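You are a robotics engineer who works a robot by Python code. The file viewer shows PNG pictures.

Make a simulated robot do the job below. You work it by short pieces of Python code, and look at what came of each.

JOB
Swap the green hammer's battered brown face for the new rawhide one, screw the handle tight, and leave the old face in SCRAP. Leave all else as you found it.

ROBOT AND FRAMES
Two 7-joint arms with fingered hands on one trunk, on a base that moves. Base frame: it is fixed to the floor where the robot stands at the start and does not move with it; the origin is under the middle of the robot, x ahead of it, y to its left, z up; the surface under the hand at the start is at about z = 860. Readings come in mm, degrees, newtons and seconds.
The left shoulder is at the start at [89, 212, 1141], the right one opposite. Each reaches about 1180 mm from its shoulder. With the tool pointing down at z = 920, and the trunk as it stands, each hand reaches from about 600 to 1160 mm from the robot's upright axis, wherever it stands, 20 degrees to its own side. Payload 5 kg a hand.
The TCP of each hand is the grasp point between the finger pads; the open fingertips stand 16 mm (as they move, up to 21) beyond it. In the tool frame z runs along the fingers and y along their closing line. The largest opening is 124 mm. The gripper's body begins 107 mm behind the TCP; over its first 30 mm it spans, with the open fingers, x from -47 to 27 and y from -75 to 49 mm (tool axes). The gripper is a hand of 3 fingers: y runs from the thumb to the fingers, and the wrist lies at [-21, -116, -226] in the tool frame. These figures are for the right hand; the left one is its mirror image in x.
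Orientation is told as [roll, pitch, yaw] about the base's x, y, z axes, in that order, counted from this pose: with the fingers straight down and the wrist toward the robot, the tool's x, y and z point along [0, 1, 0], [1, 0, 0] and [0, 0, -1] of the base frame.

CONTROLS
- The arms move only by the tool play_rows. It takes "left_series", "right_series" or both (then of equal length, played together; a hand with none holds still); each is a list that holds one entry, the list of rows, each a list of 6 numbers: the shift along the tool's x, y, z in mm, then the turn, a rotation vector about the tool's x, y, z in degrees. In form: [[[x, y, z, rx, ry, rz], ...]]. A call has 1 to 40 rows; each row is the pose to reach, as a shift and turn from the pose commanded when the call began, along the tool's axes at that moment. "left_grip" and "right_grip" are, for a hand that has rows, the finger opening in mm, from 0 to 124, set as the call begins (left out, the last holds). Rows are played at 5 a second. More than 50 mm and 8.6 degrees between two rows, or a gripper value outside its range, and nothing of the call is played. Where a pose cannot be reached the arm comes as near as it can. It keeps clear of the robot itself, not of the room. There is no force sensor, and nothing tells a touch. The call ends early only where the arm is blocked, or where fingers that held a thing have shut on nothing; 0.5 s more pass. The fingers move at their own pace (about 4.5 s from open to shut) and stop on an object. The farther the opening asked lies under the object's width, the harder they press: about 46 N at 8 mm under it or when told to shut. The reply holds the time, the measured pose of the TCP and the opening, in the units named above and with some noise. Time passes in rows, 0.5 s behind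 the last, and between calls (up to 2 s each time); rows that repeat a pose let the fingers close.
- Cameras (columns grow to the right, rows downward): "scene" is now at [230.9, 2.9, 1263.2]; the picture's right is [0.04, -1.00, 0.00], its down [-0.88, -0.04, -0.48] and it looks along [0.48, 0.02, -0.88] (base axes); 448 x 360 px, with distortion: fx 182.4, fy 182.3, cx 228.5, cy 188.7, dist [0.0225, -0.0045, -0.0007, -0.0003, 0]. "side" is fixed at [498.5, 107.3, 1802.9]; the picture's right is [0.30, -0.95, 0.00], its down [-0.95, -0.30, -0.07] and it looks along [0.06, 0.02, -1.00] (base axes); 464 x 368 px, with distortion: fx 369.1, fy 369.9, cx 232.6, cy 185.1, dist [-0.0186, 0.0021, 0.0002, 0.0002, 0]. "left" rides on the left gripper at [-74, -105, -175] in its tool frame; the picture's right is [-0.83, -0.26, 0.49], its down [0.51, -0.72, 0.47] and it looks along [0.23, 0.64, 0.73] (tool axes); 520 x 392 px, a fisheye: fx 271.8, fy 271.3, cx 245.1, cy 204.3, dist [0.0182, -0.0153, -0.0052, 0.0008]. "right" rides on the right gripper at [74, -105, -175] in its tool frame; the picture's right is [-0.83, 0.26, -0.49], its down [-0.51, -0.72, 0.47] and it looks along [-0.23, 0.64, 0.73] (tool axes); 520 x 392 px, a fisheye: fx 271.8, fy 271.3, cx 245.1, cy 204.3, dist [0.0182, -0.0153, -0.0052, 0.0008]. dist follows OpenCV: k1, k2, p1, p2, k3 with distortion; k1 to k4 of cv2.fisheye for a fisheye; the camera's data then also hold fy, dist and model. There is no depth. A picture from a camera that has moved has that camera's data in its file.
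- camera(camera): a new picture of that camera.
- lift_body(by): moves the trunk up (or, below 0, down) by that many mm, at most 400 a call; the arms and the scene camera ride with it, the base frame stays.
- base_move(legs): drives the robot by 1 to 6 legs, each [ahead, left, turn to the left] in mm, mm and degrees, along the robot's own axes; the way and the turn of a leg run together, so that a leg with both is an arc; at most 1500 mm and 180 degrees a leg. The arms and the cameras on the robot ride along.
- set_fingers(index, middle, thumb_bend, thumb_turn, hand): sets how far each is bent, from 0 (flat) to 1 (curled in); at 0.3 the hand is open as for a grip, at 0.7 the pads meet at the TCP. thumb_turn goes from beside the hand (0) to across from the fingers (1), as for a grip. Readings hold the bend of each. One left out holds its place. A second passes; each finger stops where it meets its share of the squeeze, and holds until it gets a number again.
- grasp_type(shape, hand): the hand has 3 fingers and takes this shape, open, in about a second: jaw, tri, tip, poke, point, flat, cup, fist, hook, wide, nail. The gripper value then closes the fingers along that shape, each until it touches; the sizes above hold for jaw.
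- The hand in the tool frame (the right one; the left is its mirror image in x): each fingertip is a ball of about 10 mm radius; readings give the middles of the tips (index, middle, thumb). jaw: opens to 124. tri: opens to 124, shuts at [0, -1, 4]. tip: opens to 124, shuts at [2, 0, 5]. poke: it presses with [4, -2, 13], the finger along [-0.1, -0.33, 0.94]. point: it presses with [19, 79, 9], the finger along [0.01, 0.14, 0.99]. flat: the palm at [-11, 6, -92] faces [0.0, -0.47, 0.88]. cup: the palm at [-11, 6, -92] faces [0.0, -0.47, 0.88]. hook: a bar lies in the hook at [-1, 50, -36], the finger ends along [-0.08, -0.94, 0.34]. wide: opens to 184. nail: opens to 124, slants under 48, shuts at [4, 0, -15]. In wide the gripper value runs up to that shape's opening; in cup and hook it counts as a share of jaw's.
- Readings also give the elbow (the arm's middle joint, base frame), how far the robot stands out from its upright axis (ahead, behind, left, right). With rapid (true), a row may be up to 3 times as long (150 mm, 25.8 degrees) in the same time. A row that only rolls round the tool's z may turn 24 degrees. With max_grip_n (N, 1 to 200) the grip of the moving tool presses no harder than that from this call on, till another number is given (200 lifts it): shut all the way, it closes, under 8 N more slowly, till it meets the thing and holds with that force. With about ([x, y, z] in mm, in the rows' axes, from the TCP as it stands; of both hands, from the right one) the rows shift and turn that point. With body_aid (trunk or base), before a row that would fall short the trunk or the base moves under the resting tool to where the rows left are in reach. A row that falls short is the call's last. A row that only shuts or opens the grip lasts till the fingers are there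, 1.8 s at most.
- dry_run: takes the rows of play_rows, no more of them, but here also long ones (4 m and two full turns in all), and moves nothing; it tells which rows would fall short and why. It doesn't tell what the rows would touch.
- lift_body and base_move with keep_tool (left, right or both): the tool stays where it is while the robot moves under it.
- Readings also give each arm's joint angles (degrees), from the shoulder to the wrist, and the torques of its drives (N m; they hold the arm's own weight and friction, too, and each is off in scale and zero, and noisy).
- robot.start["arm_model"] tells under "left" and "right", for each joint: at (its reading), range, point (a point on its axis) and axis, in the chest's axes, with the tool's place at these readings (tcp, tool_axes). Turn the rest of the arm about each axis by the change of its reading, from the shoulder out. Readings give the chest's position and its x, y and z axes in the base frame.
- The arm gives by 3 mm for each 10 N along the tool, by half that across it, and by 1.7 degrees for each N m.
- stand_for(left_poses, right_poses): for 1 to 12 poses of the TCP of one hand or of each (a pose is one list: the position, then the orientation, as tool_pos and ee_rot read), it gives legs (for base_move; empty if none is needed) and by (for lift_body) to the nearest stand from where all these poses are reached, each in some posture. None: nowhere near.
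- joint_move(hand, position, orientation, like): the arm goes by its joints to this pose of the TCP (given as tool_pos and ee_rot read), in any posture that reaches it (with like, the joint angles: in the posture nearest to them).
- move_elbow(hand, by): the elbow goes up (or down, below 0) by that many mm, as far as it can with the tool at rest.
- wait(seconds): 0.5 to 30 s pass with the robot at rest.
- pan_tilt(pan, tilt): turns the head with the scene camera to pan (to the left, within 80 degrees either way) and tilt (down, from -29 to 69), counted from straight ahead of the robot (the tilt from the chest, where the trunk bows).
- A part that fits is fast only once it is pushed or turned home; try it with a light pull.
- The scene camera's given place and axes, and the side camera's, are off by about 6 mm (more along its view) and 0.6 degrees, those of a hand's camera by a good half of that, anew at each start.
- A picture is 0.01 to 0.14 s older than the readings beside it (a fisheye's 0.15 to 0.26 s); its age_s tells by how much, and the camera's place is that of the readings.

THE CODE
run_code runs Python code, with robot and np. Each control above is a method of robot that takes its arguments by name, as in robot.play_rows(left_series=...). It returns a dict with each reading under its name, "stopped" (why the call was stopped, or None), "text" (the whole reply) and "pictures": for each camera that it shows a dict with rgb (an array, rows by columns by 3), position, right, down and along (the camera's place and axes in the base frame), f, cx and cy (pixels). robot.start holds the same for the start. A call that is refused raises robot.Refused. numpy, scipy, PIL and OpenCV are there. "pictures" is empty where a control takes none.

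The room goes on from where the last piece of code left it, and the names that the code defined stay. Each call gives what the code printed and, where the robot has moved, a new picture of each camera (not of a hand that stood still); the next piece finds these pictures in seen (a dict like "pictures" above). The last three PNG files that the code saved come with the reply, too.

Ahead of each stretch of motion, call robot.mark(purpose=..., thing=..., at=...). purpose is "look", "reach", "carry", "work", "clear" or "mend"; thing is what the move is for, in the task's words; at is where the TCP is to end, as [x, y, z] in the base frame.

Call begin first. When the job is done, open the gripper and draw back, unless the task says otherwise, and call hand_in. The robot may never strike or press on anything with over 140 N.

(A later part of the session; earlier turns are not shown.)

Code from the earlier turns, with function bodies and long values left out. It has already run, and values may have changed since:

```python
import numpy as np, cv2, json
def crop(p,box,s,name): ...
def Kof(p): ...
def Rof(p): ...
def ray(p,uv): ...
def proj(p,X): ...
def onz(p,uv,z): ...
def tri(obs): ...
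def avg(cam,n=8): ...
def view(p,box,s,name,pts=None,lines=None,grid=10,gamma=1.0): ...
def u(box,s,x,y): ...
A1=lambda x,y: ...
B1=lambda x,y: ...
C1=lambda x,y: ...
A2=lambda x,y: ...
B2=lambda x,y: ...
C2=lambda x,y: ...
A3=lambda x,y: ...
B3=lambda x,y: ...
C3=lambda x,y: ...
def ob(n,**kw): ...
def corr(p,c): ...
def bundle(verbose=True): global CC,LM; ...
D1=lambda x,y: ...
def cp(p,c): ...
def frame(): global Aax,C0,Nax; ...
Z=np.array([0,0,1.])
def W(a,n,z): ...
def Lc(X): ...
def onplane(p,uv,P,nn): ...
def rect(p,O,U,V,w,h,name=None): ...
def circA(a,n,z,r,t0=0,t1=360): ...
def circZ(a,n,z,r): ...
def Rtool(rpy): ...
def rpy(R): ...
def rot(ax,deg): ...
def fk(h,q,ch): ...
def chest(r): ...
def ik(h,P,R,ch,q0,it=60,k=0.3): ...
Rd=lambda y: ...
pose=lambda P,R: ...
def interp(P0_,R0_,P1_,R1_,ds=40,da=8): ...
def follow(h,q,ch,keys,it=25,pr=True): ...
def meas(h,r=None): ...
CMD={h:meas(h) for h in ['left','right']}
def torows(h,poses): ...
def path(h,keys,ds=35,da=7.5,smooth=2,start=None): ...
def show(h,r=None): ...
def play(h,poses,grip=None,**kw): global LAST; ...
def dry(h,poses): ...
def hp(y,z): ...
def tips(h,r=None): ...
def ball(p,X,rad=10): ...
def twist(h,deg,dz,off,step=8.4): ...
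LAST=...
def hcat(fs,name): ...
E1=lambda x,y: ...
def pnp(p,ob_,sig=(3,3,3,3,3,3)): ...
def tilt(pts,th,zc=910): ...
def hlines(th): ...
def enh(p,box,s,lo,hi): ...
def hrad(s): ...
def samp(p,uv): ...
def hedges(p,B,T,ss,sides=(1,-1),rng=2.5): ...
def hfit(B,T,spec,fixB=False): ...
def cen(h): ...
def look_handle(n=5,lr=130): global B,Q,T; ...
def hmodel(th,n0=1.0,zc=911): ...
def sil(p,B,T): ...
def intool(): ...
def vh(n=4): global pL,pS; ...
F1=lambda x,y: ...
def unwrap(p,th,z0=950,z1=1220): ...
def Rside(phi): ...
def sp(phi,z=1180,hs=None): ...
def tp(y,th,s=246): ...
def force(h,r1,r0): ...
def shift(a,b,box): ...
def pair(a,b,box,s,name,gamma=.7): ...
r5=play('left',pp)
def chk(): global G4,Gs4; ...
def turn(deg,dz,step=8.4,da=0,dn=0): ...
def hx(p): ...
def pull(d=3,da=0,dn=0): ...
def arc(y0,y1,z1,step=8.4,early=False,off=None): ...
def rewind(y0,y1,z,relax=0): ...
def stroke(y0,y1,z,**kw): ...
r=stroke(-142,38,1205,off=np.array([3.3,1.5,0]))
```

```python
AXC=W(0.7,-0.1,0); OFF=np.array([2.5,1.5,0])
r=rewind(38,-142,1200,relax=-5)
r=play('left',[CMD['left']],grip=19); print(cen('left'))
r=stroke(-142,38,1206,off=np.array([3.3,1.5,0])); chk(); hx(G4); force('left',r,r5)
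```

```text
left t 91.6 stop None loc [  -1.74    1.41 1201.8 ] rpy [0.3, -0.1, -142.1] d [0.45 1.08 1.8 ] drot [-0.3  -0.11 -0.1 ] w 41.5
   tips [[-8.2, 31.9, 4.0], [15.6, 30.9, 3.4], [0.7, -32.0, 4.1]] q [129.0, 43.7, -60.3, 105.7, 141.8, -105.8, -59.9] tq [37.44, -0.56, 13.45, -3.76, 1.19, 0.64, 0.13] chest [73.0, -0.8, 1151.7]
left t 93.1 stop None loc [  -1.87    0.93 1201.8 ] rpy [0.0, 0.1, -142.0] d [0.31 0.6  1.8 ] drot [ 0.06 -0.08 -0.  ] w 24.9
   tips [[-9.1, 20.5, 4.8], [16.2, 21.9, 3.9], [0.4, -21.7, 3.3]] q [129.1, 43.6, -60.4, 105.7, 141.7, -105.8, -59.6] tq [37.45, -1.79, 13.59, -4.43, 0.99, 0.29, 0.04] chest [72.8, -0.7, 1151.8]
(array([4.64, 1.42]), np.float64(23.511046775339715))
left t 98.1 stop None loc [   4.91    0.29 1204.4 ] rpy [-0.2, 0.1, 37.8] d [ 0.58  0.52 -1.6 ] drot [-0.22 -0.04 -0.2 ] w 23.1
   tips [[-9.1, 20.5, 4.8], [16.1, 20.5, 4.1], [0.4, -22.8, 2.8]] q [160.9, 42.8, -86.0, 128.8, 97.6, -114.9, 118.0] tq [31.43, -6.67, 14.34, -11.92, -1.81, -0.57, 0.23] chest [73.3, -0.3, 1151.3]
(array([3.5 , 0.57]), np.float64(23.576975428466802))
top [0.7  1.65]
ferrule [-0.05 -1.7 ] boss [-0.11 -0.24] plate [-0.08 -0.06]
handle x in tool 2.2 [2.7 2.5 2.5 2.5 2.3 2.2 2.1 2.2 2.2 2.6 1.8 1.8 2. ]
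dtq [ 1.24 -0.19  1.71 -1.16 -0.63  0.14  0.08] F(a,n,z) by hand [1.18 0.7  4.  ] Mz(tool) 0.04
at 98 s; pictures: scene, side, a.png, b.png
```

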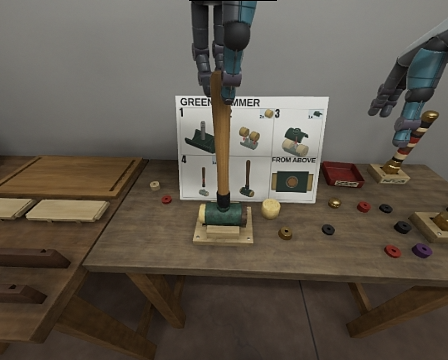

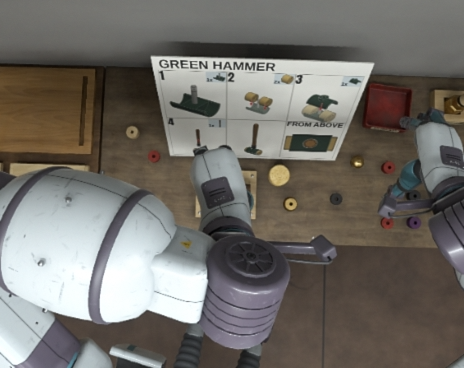

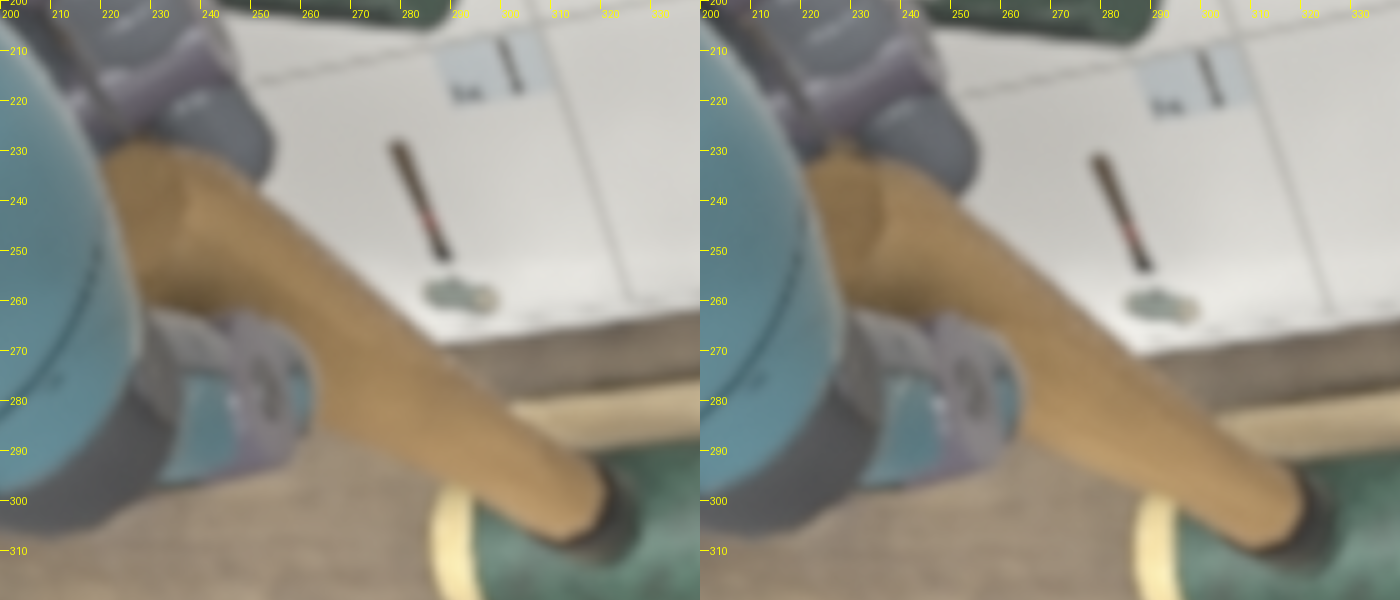

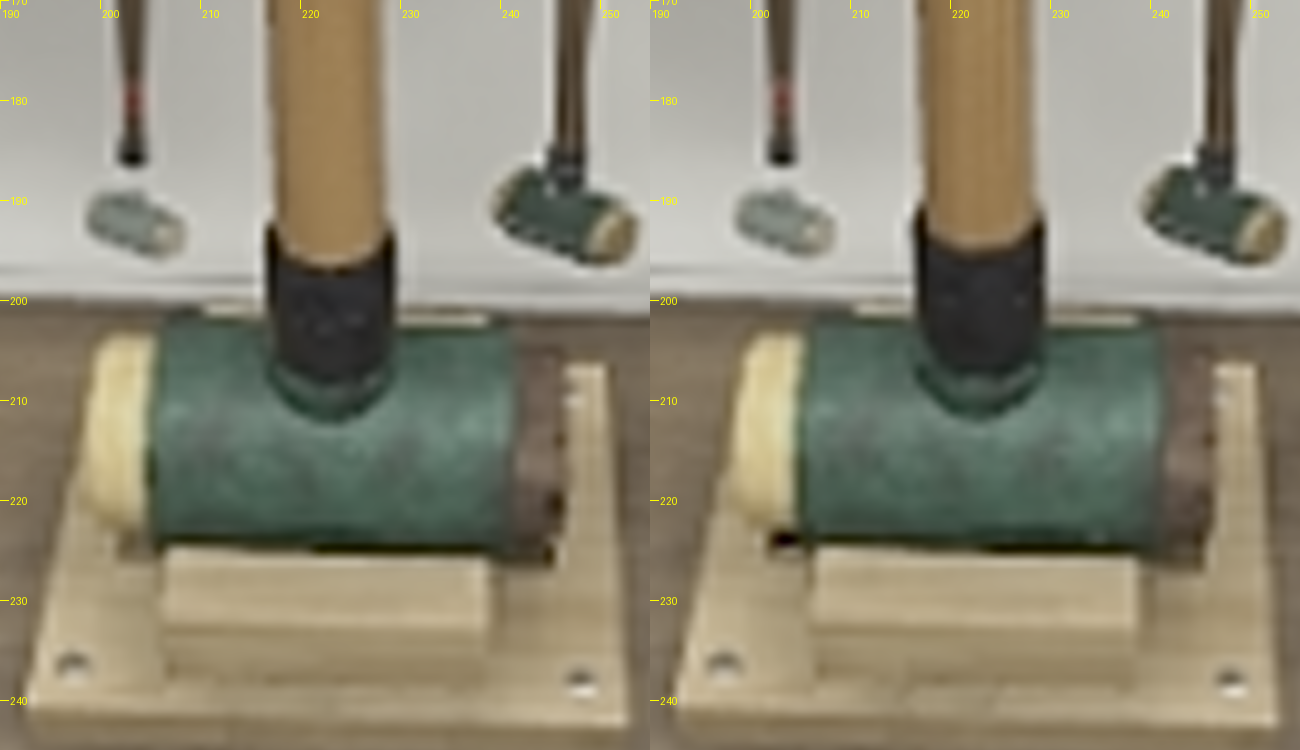

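```python
def unscrew(z):
    r=rewind(38,-142,z,relax=-4)
    r=play('left',[CMD['left']],grip=19); print(cen('left'))
    r=stroke(-142,38,z+6,off=np.array([3.3,1.5,0])); chk(); hx(G4); force('left',r,r5)
unscrew(1201)
```

```text
left t 103.4 stop None loc [  -2.83    0.47 1200.6 ] rpy [0.1, 0.0, -142.2] d [-0.64  0.14 -0.4 ] drot [-0.08 -0.06 -0.2 ] w 41.7
   tips [[-8.6, 30.0, 4.5], [16.0, 31.4, 5.2], [0.0, -31.5, 3.1]] q [129.5, 43.7, -60.8, 105.7, 141.9, -105.7, -60.0] tq [37.66, -2.02, 13.3, -4.16, 1.19, 0.45, 0.15] chest [73.0, -0.7, 1151.4]
left t 104.7 stop None loc [  -3.14    0.45 1200.6 ] rpy [0.0, 0.1, -142.1] d [-0.96  0.12 -0.4 ] drot [ 0.06 -0.08 -0.1 ] w 25.8
   tips [[-8.5, 21.1, 4.7], [16.0, 21.8, 3.9], [0.5, -22.8, 3.0]] q [129.5, 43.7, -60.8, 105.7, 141.8, -105.7, -59.8] tq [37.14, -2.12, 13.34, -3.8, 1.21, 0.68, 0.08] chest [72.9, -0.5, 1151.4]
(array([4.34, 0.86]), np.float64(23.96877094355259))
left t 109.8 stop None loc [   3.33    0.21 1205.8 ] rpy [0.0, -0.1, 38.1] d [-1.    0.43 -1.2 ] drot [ 0.06 -0.08  0.1 ] w 22.9
   tips [[-9.2, 19.9, 5.4], [16.3, 20.1, 4.4], [0.5, -22.8, 3.0]] q [160.6, 42.6, -85.8, 128.7, 97.6, -115.4, 118.1] tq [30.45, -6.23, 13.69, -11.88, -1.77, -0.55, 0.19] chest [73.2, -0.6, 1151.9]
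(array([3.7 , 0.38]), np.float64(23.399944572650593))
top [0.6  2.04]
ferrule [-0.06 -1.73] boss [-0.18 -0.07] plate [-0.04 -0.04]
handle x in tool 1.3 [ 1.9  1.6  1.6  1.5  1.3  1.3  1.2  1.2  1.3 -0.3  1.   1.1  1.4]
dtq [ 0.26  0.25  1.06 -1.12 -0.59  0.16  0.04] F(a,n,z) by hand [0.95 1.51 2.26] Mz(tool) 0.09
at 110 s; pictures: scene, side, a.png, b.png
```

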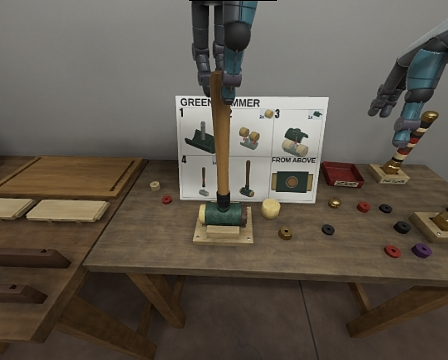

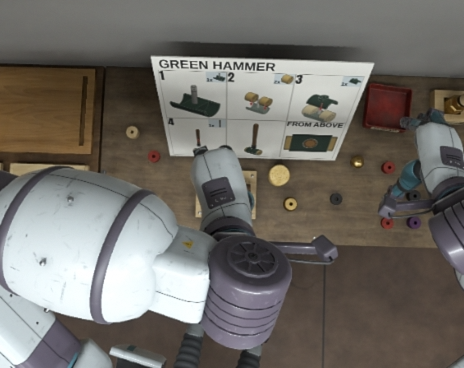

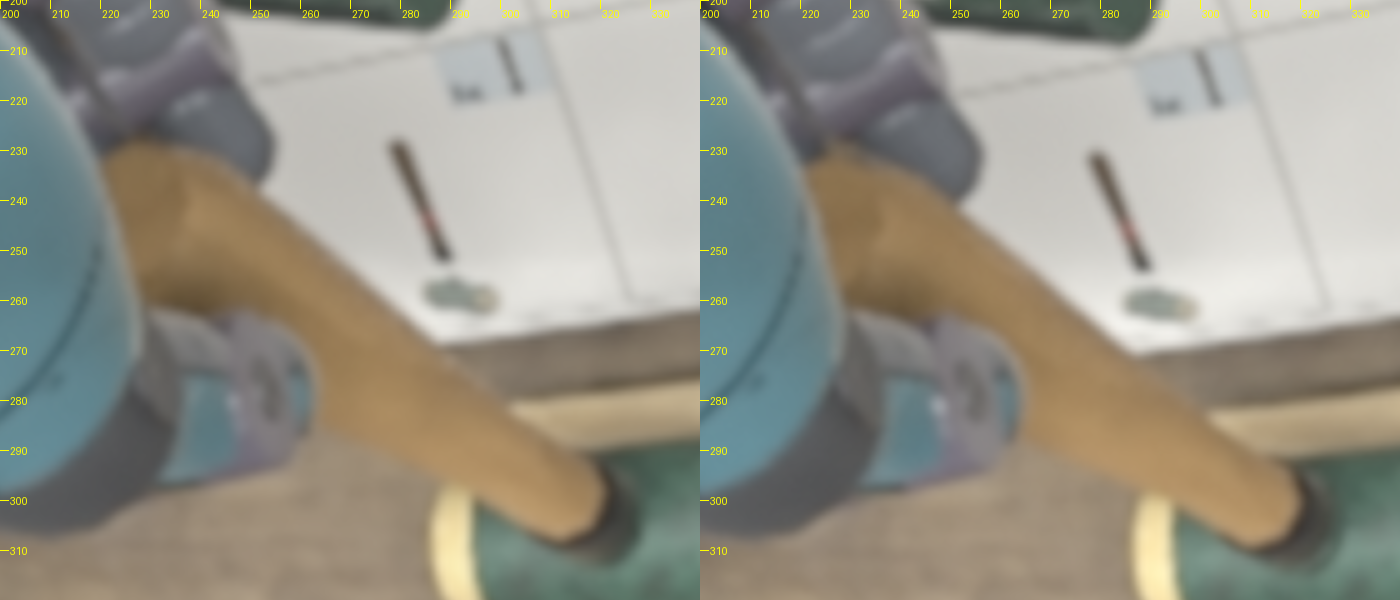

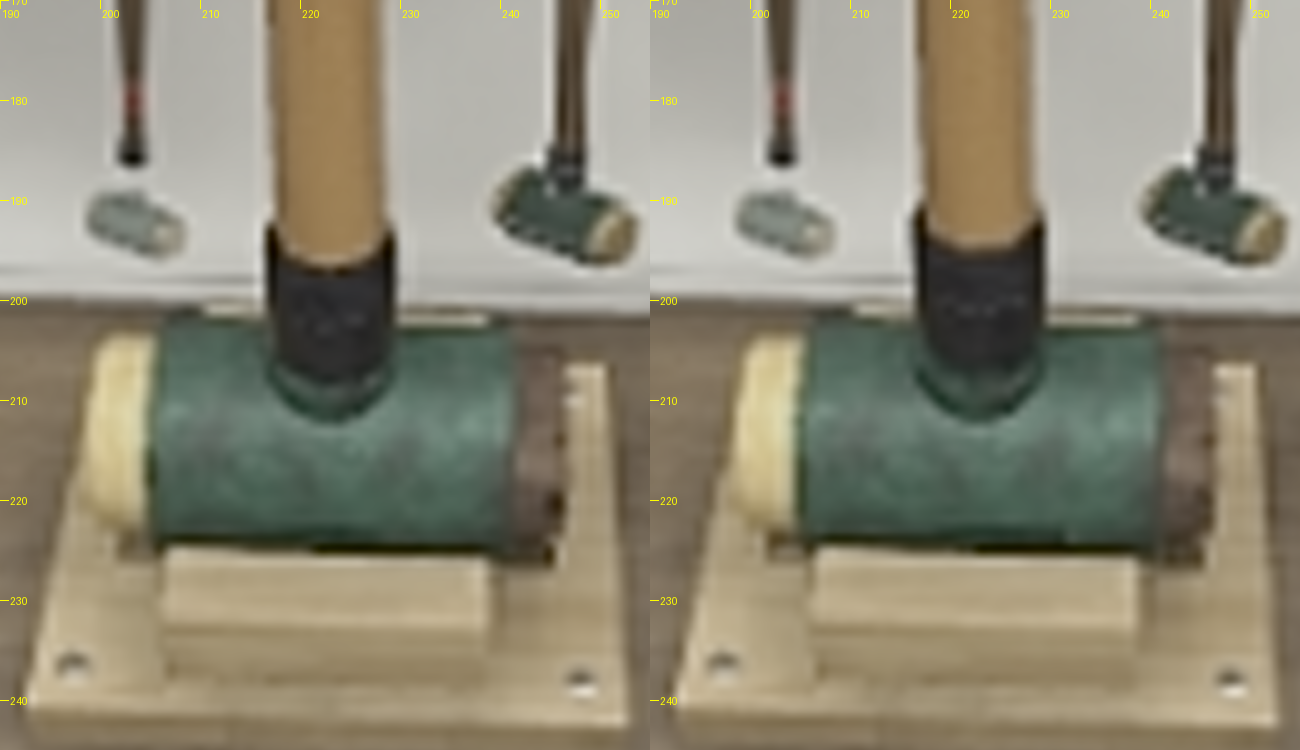

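```python
unscrew(1202)
```

```text
left t 115.3 stop None loc [  -2.38   -0.18 1201.  ] rpy [0.0, 0.0, -142.0] d [-0.2  -0.51 -1.  ] drot [0. 0. 0.] w 43.6
   tips [[-9.3, 29.9, 4.6], [15.8, 30.0, 4.9], [-1.1, -32.0, 3.4]] q [129.1, 43.5, -60.2, 105.6, 141.7, -105.9, -59.4] tq [37.93, -1.84, 13.46, -3.84, 1.11, 0.42, 0.11] chest [72.9, -0.7, 1151.6]
left t 116.6 stop None loc [  -2.43    0.04 1200.8 ] rpy [0.0, 0.0, -142.0] d [-0.24 -0.29 -1.2 ] drot [0. 0. 0.] w 26.9
   tips [[-8.3, 22.3, 4.1], [15.8, 21.2, 3.2], [0.7, -22.1, 3.3]] q [129.0, 43.5, -60.2, 105.6, 141.7, -105.9, -59.4] tq [37.33, -2.03, 13.8, -3.94, 1.21, 0.68, 0.11] chest [73.0, -0.5, 1151.6]
(array([2.82, 1.44]), np.float64(23.638059359148947))
left t 121.6 stop None loc [   4.01    0.44 1206.7 ] rpy [-0.2, -0.3, 38.0] d [-0.31  0.66 -1.3 ] drot [ 0.03 -0.36 -0.  ] w 23.3
   tips [[-8.4, 21.0, 5.2], [15.8, 21.2, 3.2], [-0.6, -22.1, 3.2]] q [161.2, 42.6, -86.2, 128.6, 97.6, -115.0, 117.9] tq [31.73, -6.24, 14.29, -11.69, -1.78, -0.68, 0.24] chest [73.1, -0.5, 1151.7]
(array([3.87, 0.96]), np.float64(23.492591933099938))
top [0.53 0.82]
ferrule [-0.05 -2.15] boss [-0.09 -0.11] plate [-0.07 -0.02]
handle x in tool 3.0 [3.8 3.6 3.6 3.3 3.2 3.2 3.  2.9 2.8 3.  2.3 2.3 2.2]
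dtq [ 1.54  0.24  1.66 -0.93 -0.6   0.03  0.09] F(a,n,z) by hand [0.78 0.55 4.11] Mz(tool) 0.01
at 122 s; pictures: scene, side, a.png, b.png
```

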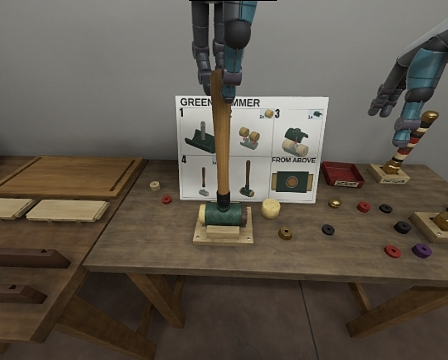

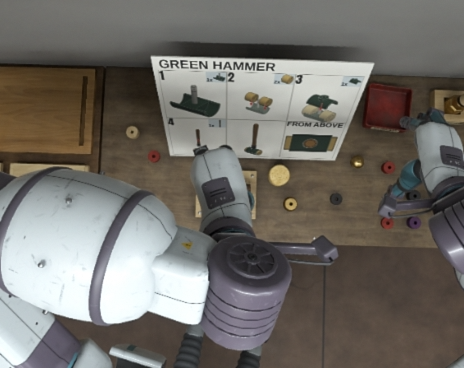

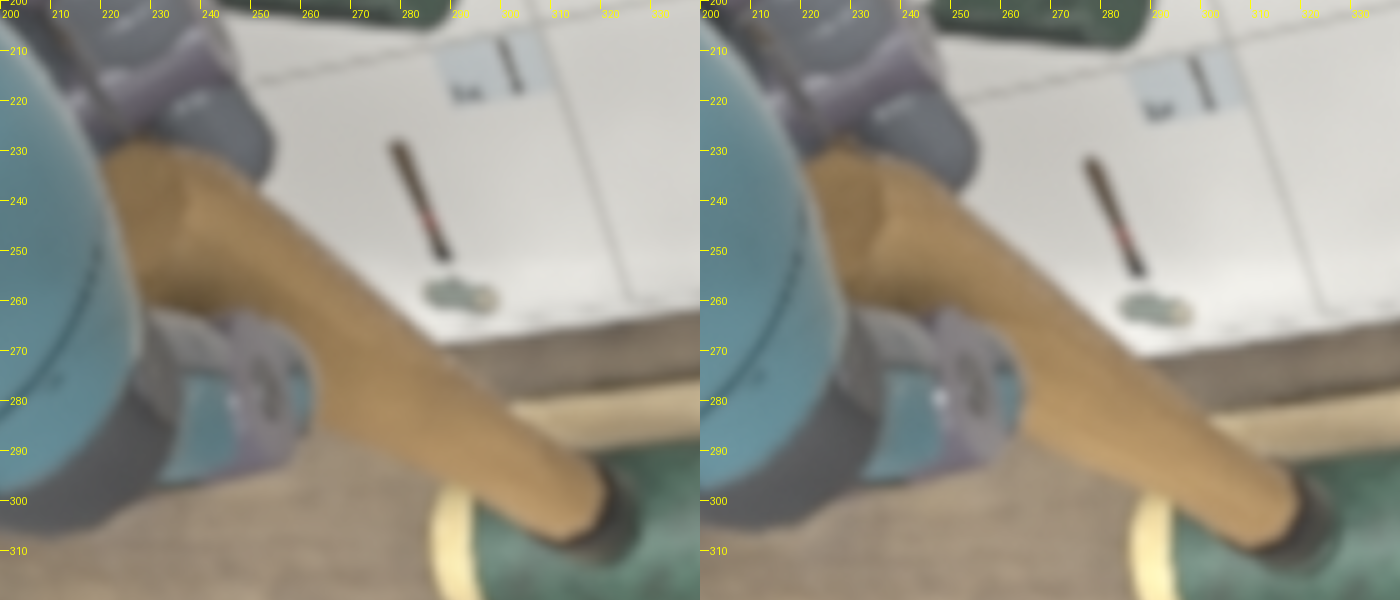

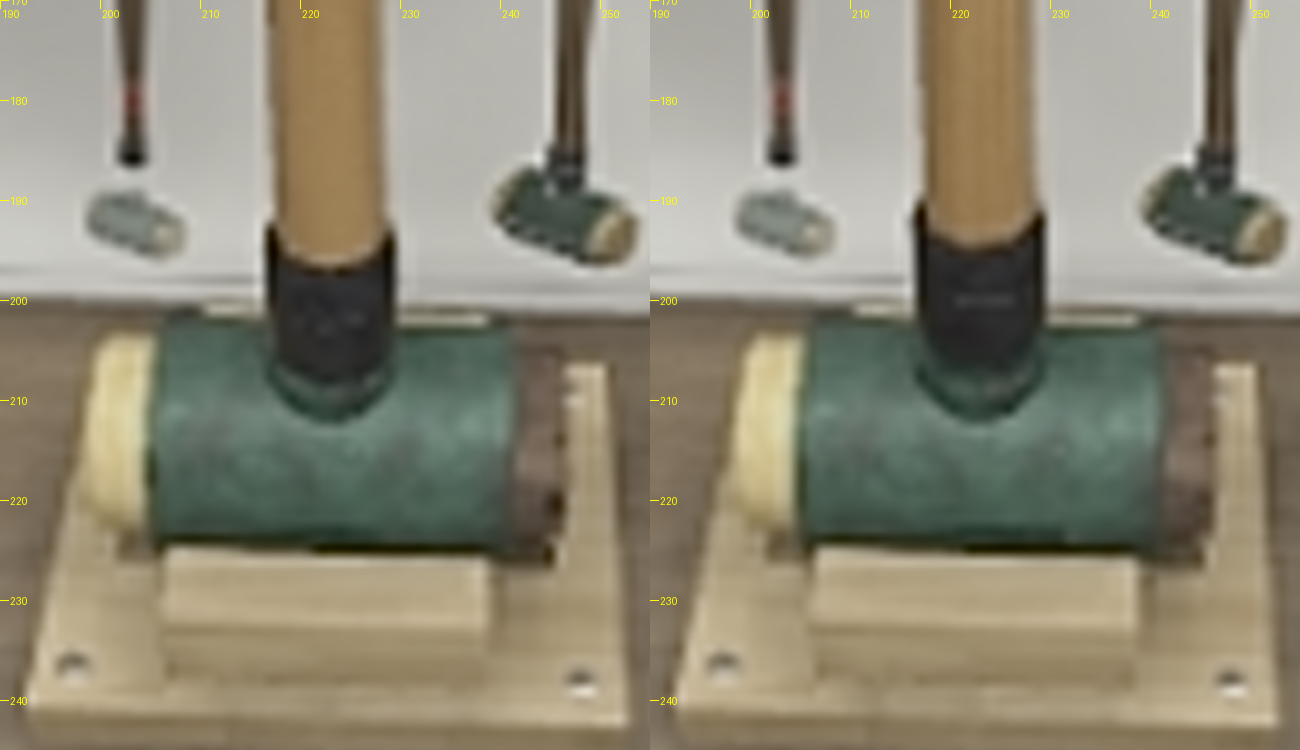

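```python
unscrew(1203)
```

```text
left t 127.2 stop None loc [  -2.39   -0.59 1202.8 ] rpy [0.3, 0.0, -142.1] d [-0.21 -0.92 -0.2 ] drot [-0.24 -0.18 -0.1 ] w 42.4
   tips [[-9.4, 31.1, 5.0], [15.7, 31.1, 5.0], [-0.3, -32.3, 3.4]] q [129.5, 43.8, -60.9, 105.6, 142.0, -105.5, -60.1] tq [37.69, -1.58, 13.14, -3.78, 1.15, 0.54, 0.15] chest [71.1, 0.2, 1152.7]
left t 128.5 stop None loc [  -2.58   -0.12 1202.6 ] rpy [0.3, 0.1, -142.0] d [-0.39 -0.45 -0.4 ] drot [-0.17 -0.26 -0.  ] w 26.3
   tips [[-9.1, 21.4, 4.0], [15.9, 20.2, 4.0], [-0.2, -21.7, 2.9]] q [129.5, 43.8, -60.9, 105.6, 142.0, -105.5, -60.1] tq [37.68, -3.23, 13.95, -3.66, 1.49, 0.89, 0.15] chest [71.4, 0.2, 1152.7]
(array([2.46, 1.32]), np.float64(23.172951516078463))
left t 133.5 stop None loc [   3.25   -0.08 1206.8 ] rpy [0.0, 0.2, 38.1] d [-1.08  0.15 -2.2 ] drot [-0.12  0.16  0.1 ] w 24.3
   tips [[-7.9, 20.5, 4.5], [15.9, 20.9, 4.6], [-0.2, -21.7, 2.9]] q [161.2, 42.6, -86.3, 128.5, 98.0, -115.0, 118.0] tq [31.01, -6.03, 13.42, -10.95, -1.35, -0.73, 0.09] chest [73.0, 0.9, 1151.8]
(array([4.33, 0.93]), np.float64(23.078872451434872))
top [0.23 1.42]
ferrule [-0.12 -2.18] boss [-0.24  0.04] plate [-0.1   0.04]
handle x in tool 3.3 [3.8 3.7 3.6 3.4 3.3 3.2 3.2 3.4 3.3 3.3 2.6 3.  3. ]
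dtq [ 0.82  0.45  0.79 -0.19 -0.17 -0.02 -0.06] F(a,n,z) by hand [-0.06 -0.08  1.88] Mz(tool) 0.10
at 133 s; pictures: scene, side, a.png, b.png
```

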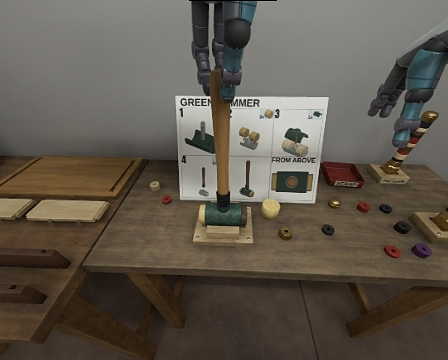

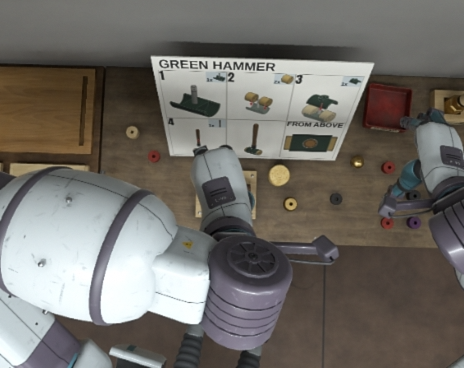

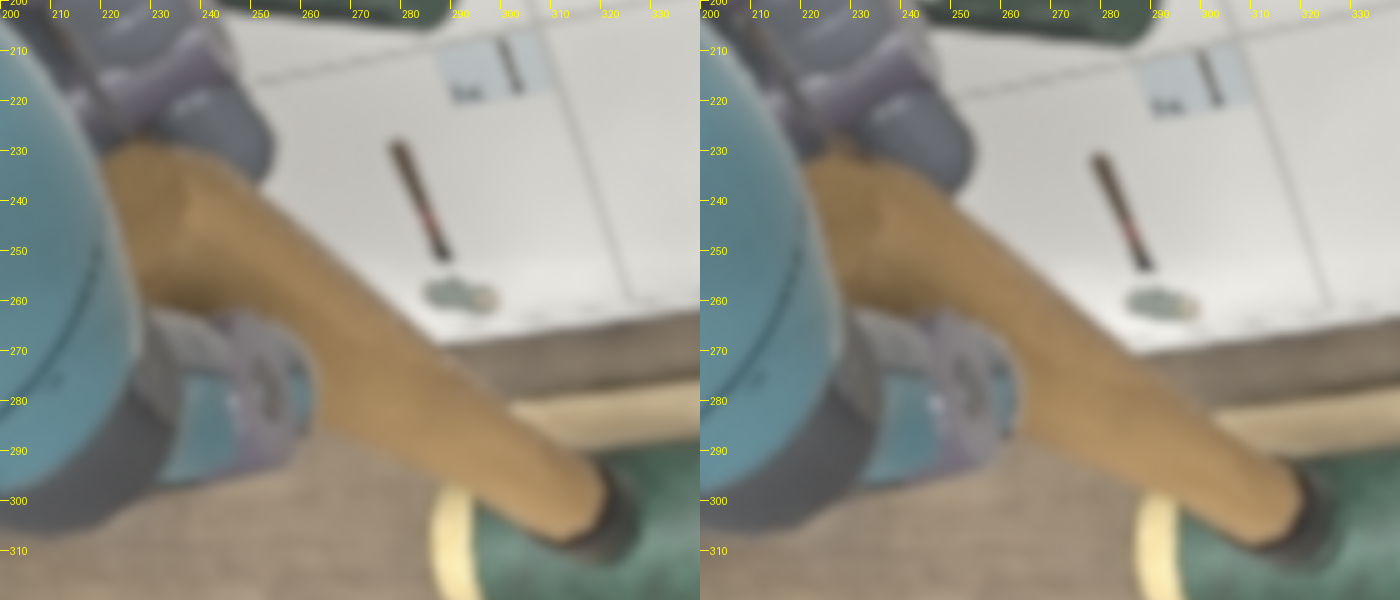

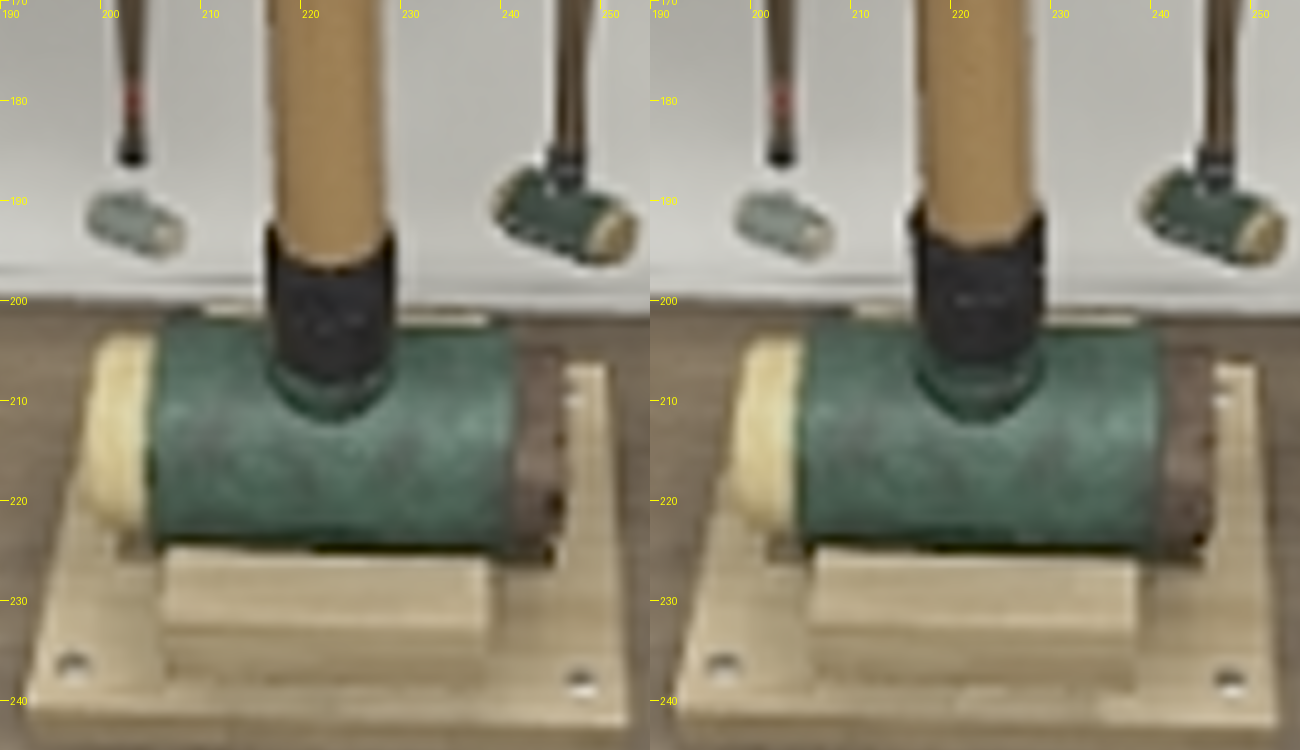

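```python
unscrew(1204)
```

```text
left t 138.9 stop None loc [  -3.04   -1.03 1205.7 ] rpy [0.0, 0.0, -142.1] d [-0.85 -1.36  1.7 ] drot [ 0.   0.  -0.1] w 42.7
   tips [[-9.0, 31.1, 4.4], [14.4, 30.1, 5.5], [-0.1, -32.1, 3.4]] q [129.0, 43.4, -59.9, 105.4, 141.9, -106.1, -59.2] tq [37.64, -2.24, 13.16, -4.07, 1.08, 0.47, 0.09] chest [71.9, 0.2, 1150.7]
left t 140.3 stop None loc [  -2.77   -1.21 1205.7 ] rpy [-0.1, 0.0, -142.0] d [-0.59 -1.54  1.7 ] drot [ 0.08  0.06 -0.  ] w 23.6
   tips [[-8.6, 20.4, 3.7], [16.2, 20.4, 5.4], [-0.4, -22.1, 3.0]] q [129.1, 43.4, -60.0, 105.4, 141.9, -106.1, -59.1] tq [37.55, -1.35, 13.43, -3.7, 1.16, 0.62, 0.15] chest [71.9, 0.2, 1150.7]
(array([3.8 , 0.75]), np.float64(23.234177834391694))
left t 145.4 stop None loc [   3.11    0.17 1207.7 ] rpy [-0.3, -0.1, 38.0] d [-1.21  0.39 -2.3 ] drot [-0.17 -0.26 -0.  ] w 22.5
   tips [[-8.2, 20.0, 4.3], [16.2, 20.4, 5.4], [-0.5, -23.7, 2.9]] q [161.4, 42.7, -86.3, 128.5, 97.8, -114.9, 117.9] tq [31.43, -5.96, 13.48, -11.72, -1.71, -0.58, 0.25] chest [72.0, 0.4, 1151.1]
(array([ 4.34, -0.32]), np.float64(23.875528593654906))
top [0.72 2.08]
ferrule [-0.08 -2.53] boss [-0.16 -0.03] plate [-0.1  -0.02]
handle x in tool 4.0 [4.5 4.4 4.2 4.4 4.  4.  4.1 4.  4.  4.1 3.7 3.8 3.9]
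dtq [ 1.24  0.52  0.85 -0.96 -0.53  0.13  0.1 ] F(a,n,z) by hand [0.94 1.03 2.57] Mz(tool) -0.00
at 145 s; pictures: scene, side, a.png, b.png
```

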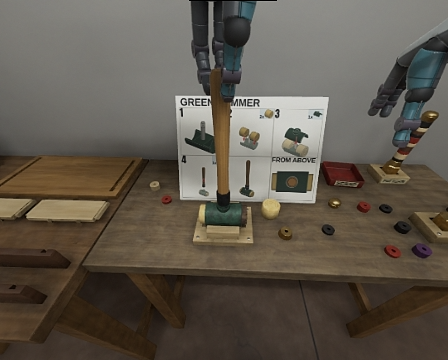

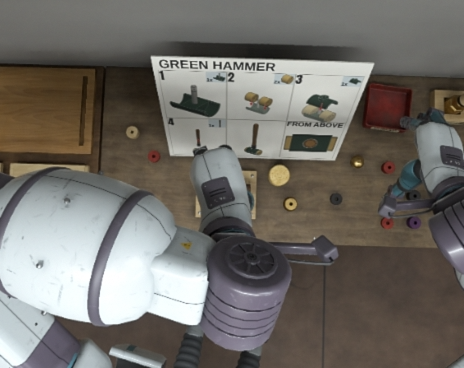

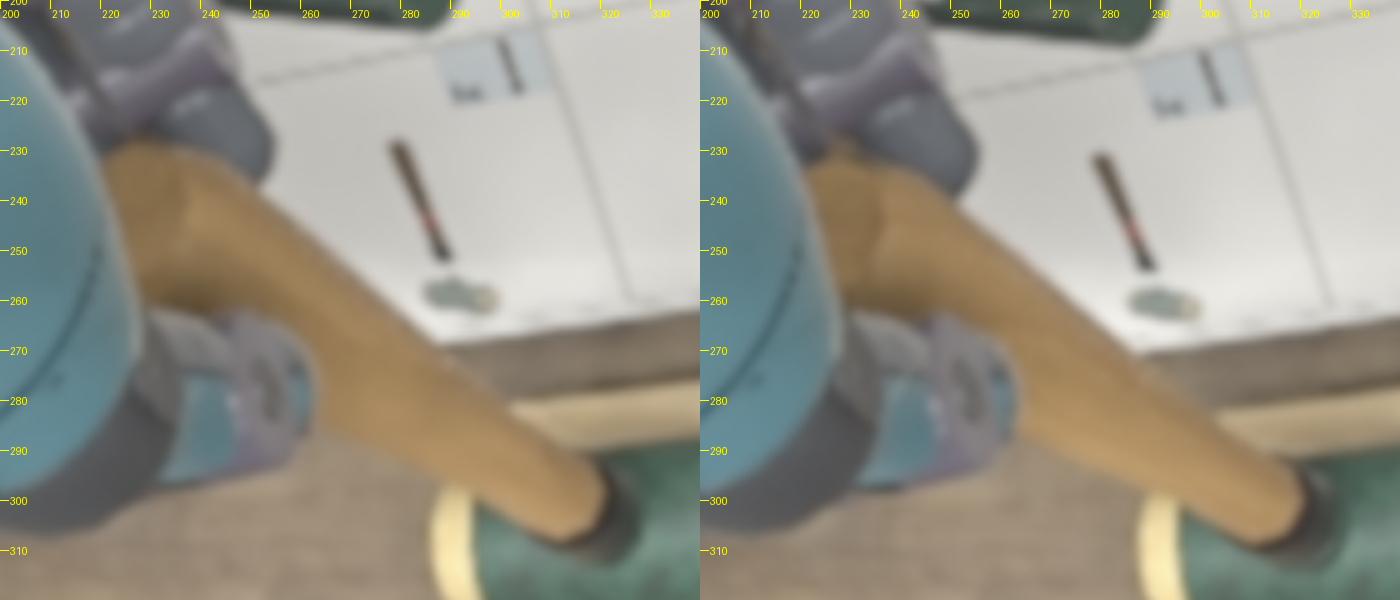

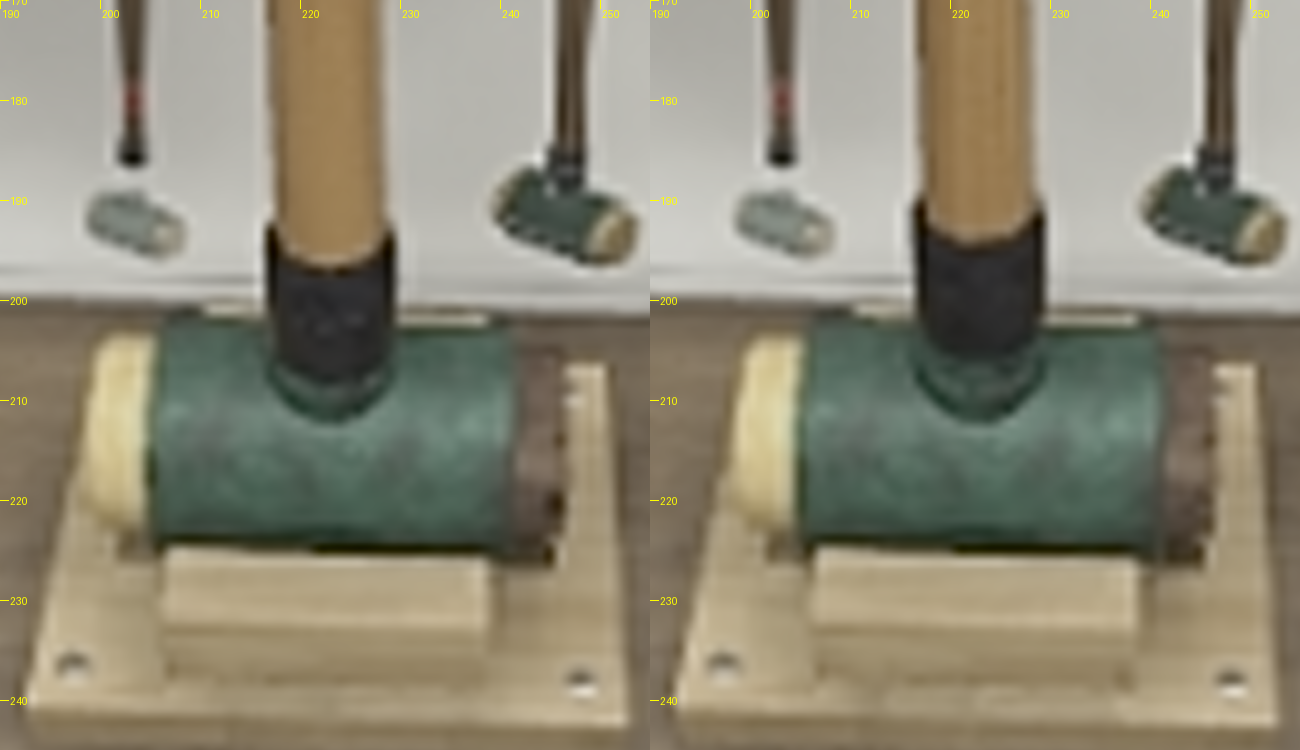

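```python
unscrew(1205)
```

```text
left t 150.7 stop None loc [  -1.98    2.41 1205.  ] rpy [0.1, -0.1, -142.1] d [0.21 2.08 0.  ] drot [-0.14  0.02 -0.1 ] w 43.6
   tips [[-9.3, 30.5, 4.9], [15.0, 30.8, 3.4], [-0.3, -32.1, 2.8]] q [128.9, 43.5, -59.9, 105.4, 141.8, -106.1, -59.5] tq [37.02, -1.51, 13.2, -3.64, 1.26, 0.59, 0.19] chest [73.0, 0.3, 1152.0]
left t 152.0 stop None loc [  -2.02    1.9  1204.8 ] rpy [0.0, 0.1, -141.8] d [ 0.17  1.57 -0.2 ] drot [ 0.06 -0.08  0.2 ] w 26.6
   tips [[-8.8, 21.9, 4.2], [16.0, 21.5, 3.5], [0.2, -20.5, 2.9]] q [129.0, 43.4, -60.0, 105.4, 141.8, -106.1, -59.2] tq [37.29, -2.7, 13.15, -3.15, 1.25, 1.07, 0.08] chest [72.8, 0.8, 1152.1]
(array([3.29, 2.31]), np.float64(23.01847808978583))
left t 157.1 stop None loc [   3.3    -1.03 1209.5 ] rpy [-0.2, 0.2, 38.0] d [-1.03 -0.8  -1.5 ] drot [-0.28  0.03  0.  ] w 24.3
   tips [[-8.4, 22.6, 5.5], [15.4, 21.3, 4.9], [-0.6, -21.2, 3.1]] q [161.3, 42.7, -86.0, 128.3, 98.1, -115.1, 117.9] tq [30.04, -6.43, 12.51, -10.27, -1.35, -0.49, 0.14] chest [71.7, 0.3, 1152.3]
(array([2.41, 1.93]), np.float64(23.324493015378373))
top [-0.05  0.18]
ferrule [-0.02 -3.38] boss [-0.23  0.05] plate [-0.02  0.05]
handle x in tool 2.1 [2.6 2.3 2.3 2.2 2.1 2.1 1.8 2.  2.1 2.1 1.5 1.7 1.5]
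dtq [-0.15  0.05 -0.12  0.49 -0.17  0.22 -0.01] F(a,n,z) by hand [ 0.69  0.87 -0.62] Mz(tool) 0.07
at 157 s; pictures: scene, side, a.png, b.png
```

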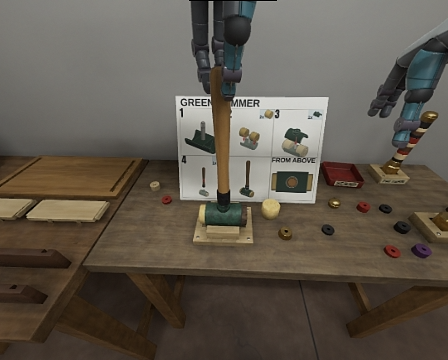

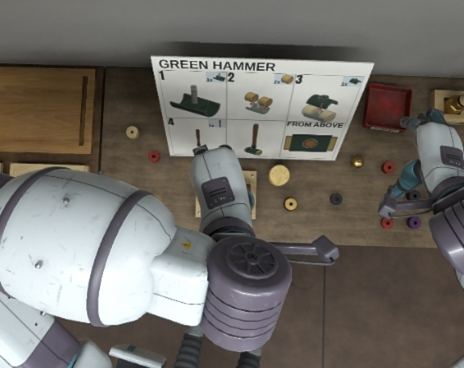

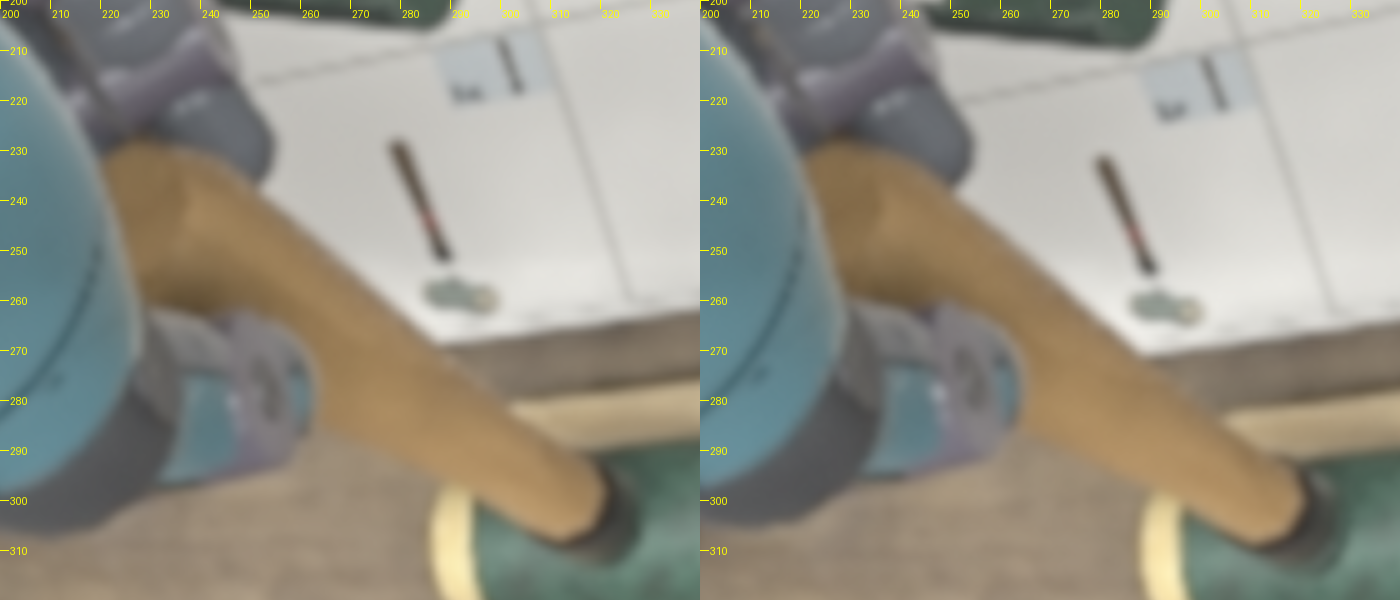

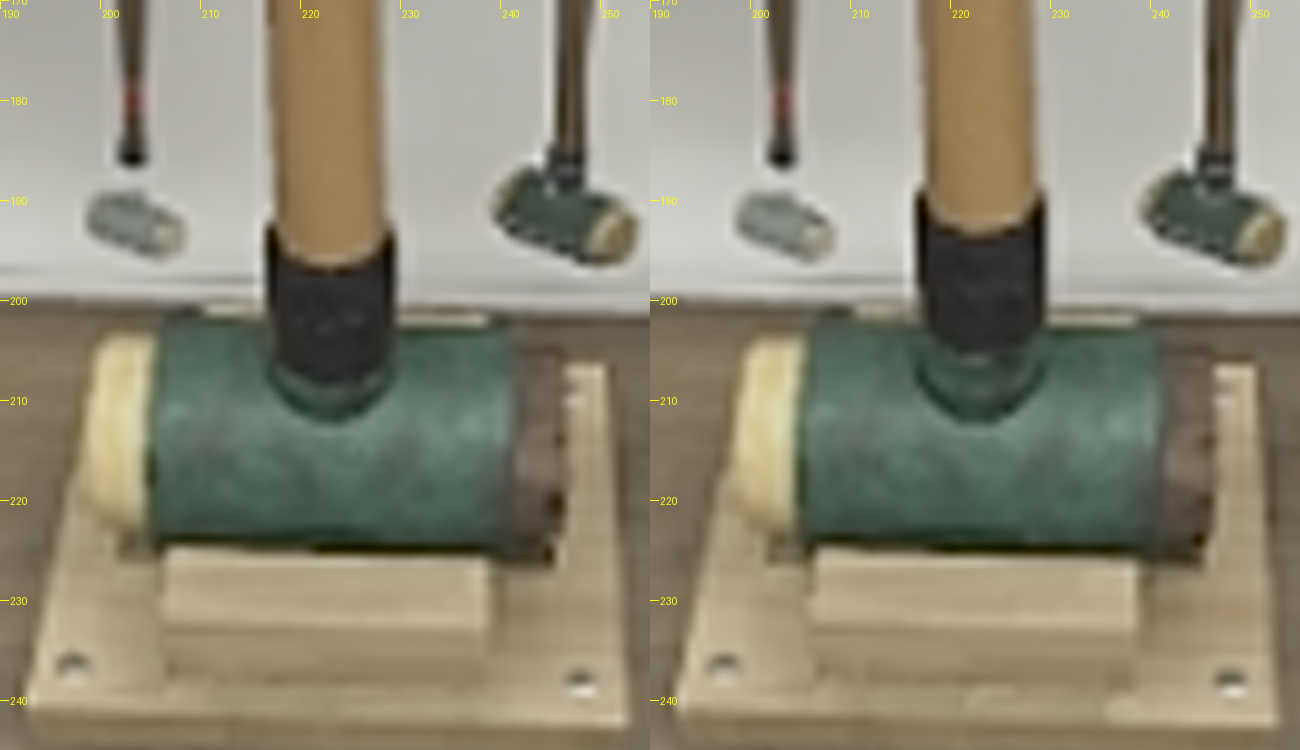

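```python
Gfree=G4; Gsfree=Gs4; CMDfree=CMD['left']; rfree=LAST
P_,R_=CMD['left']
robot.mark(purpose="carry",thing="green hammer's handle",at=[float(x) for x in P_+14*Z])
r=play('left',[(P_+d*Z,R_) for d in (3,7,11,14)]); chk(); hx(G4); force('left',r,r5)
Gfree2=G4; rfree2=r
```

```text
left t 158.2 stop None loc [   3.79    0.39 1225.5 ] rpy [-0.2, 0.1, 38.0] d [-0.53  0.62  0.5 ] drot [-0.22 -0.04  0.  ] w 25.1
   tips [[-8.4, 22.6, 5.5], [15.4, 21.3, 4.9], [0.0, -20.6, 2.8]] q [163.6, 42.5, -86.7, 126.7, 99.2, -115.0, 116.4] tq [29.43, -5.85, 12.11, -10.6, -1.37, -0.37, 0.21] chest [72.9, 0.3, 1149.7]
top [-0.09  0.31]
ferrule [ 1.14 -2.03] boss [-0.04 -0.19] plate [-0.04 -0.09]
handle x in tool 4.7 [ 5.3  5.4  5.1  5.   4.9  4.8  4.6  4.6  4.7  4.5 -2.7  4.4  4.2]
dtq [-0.76  0.63 -0.52  0.16 -0.19  0.34  0.06] F(a,n,z) by hand [ 1.11  1.49 -1.62] Mz(tool) 0.01
at 158 s; pictures: scene, left, side, a.png, b.png
```

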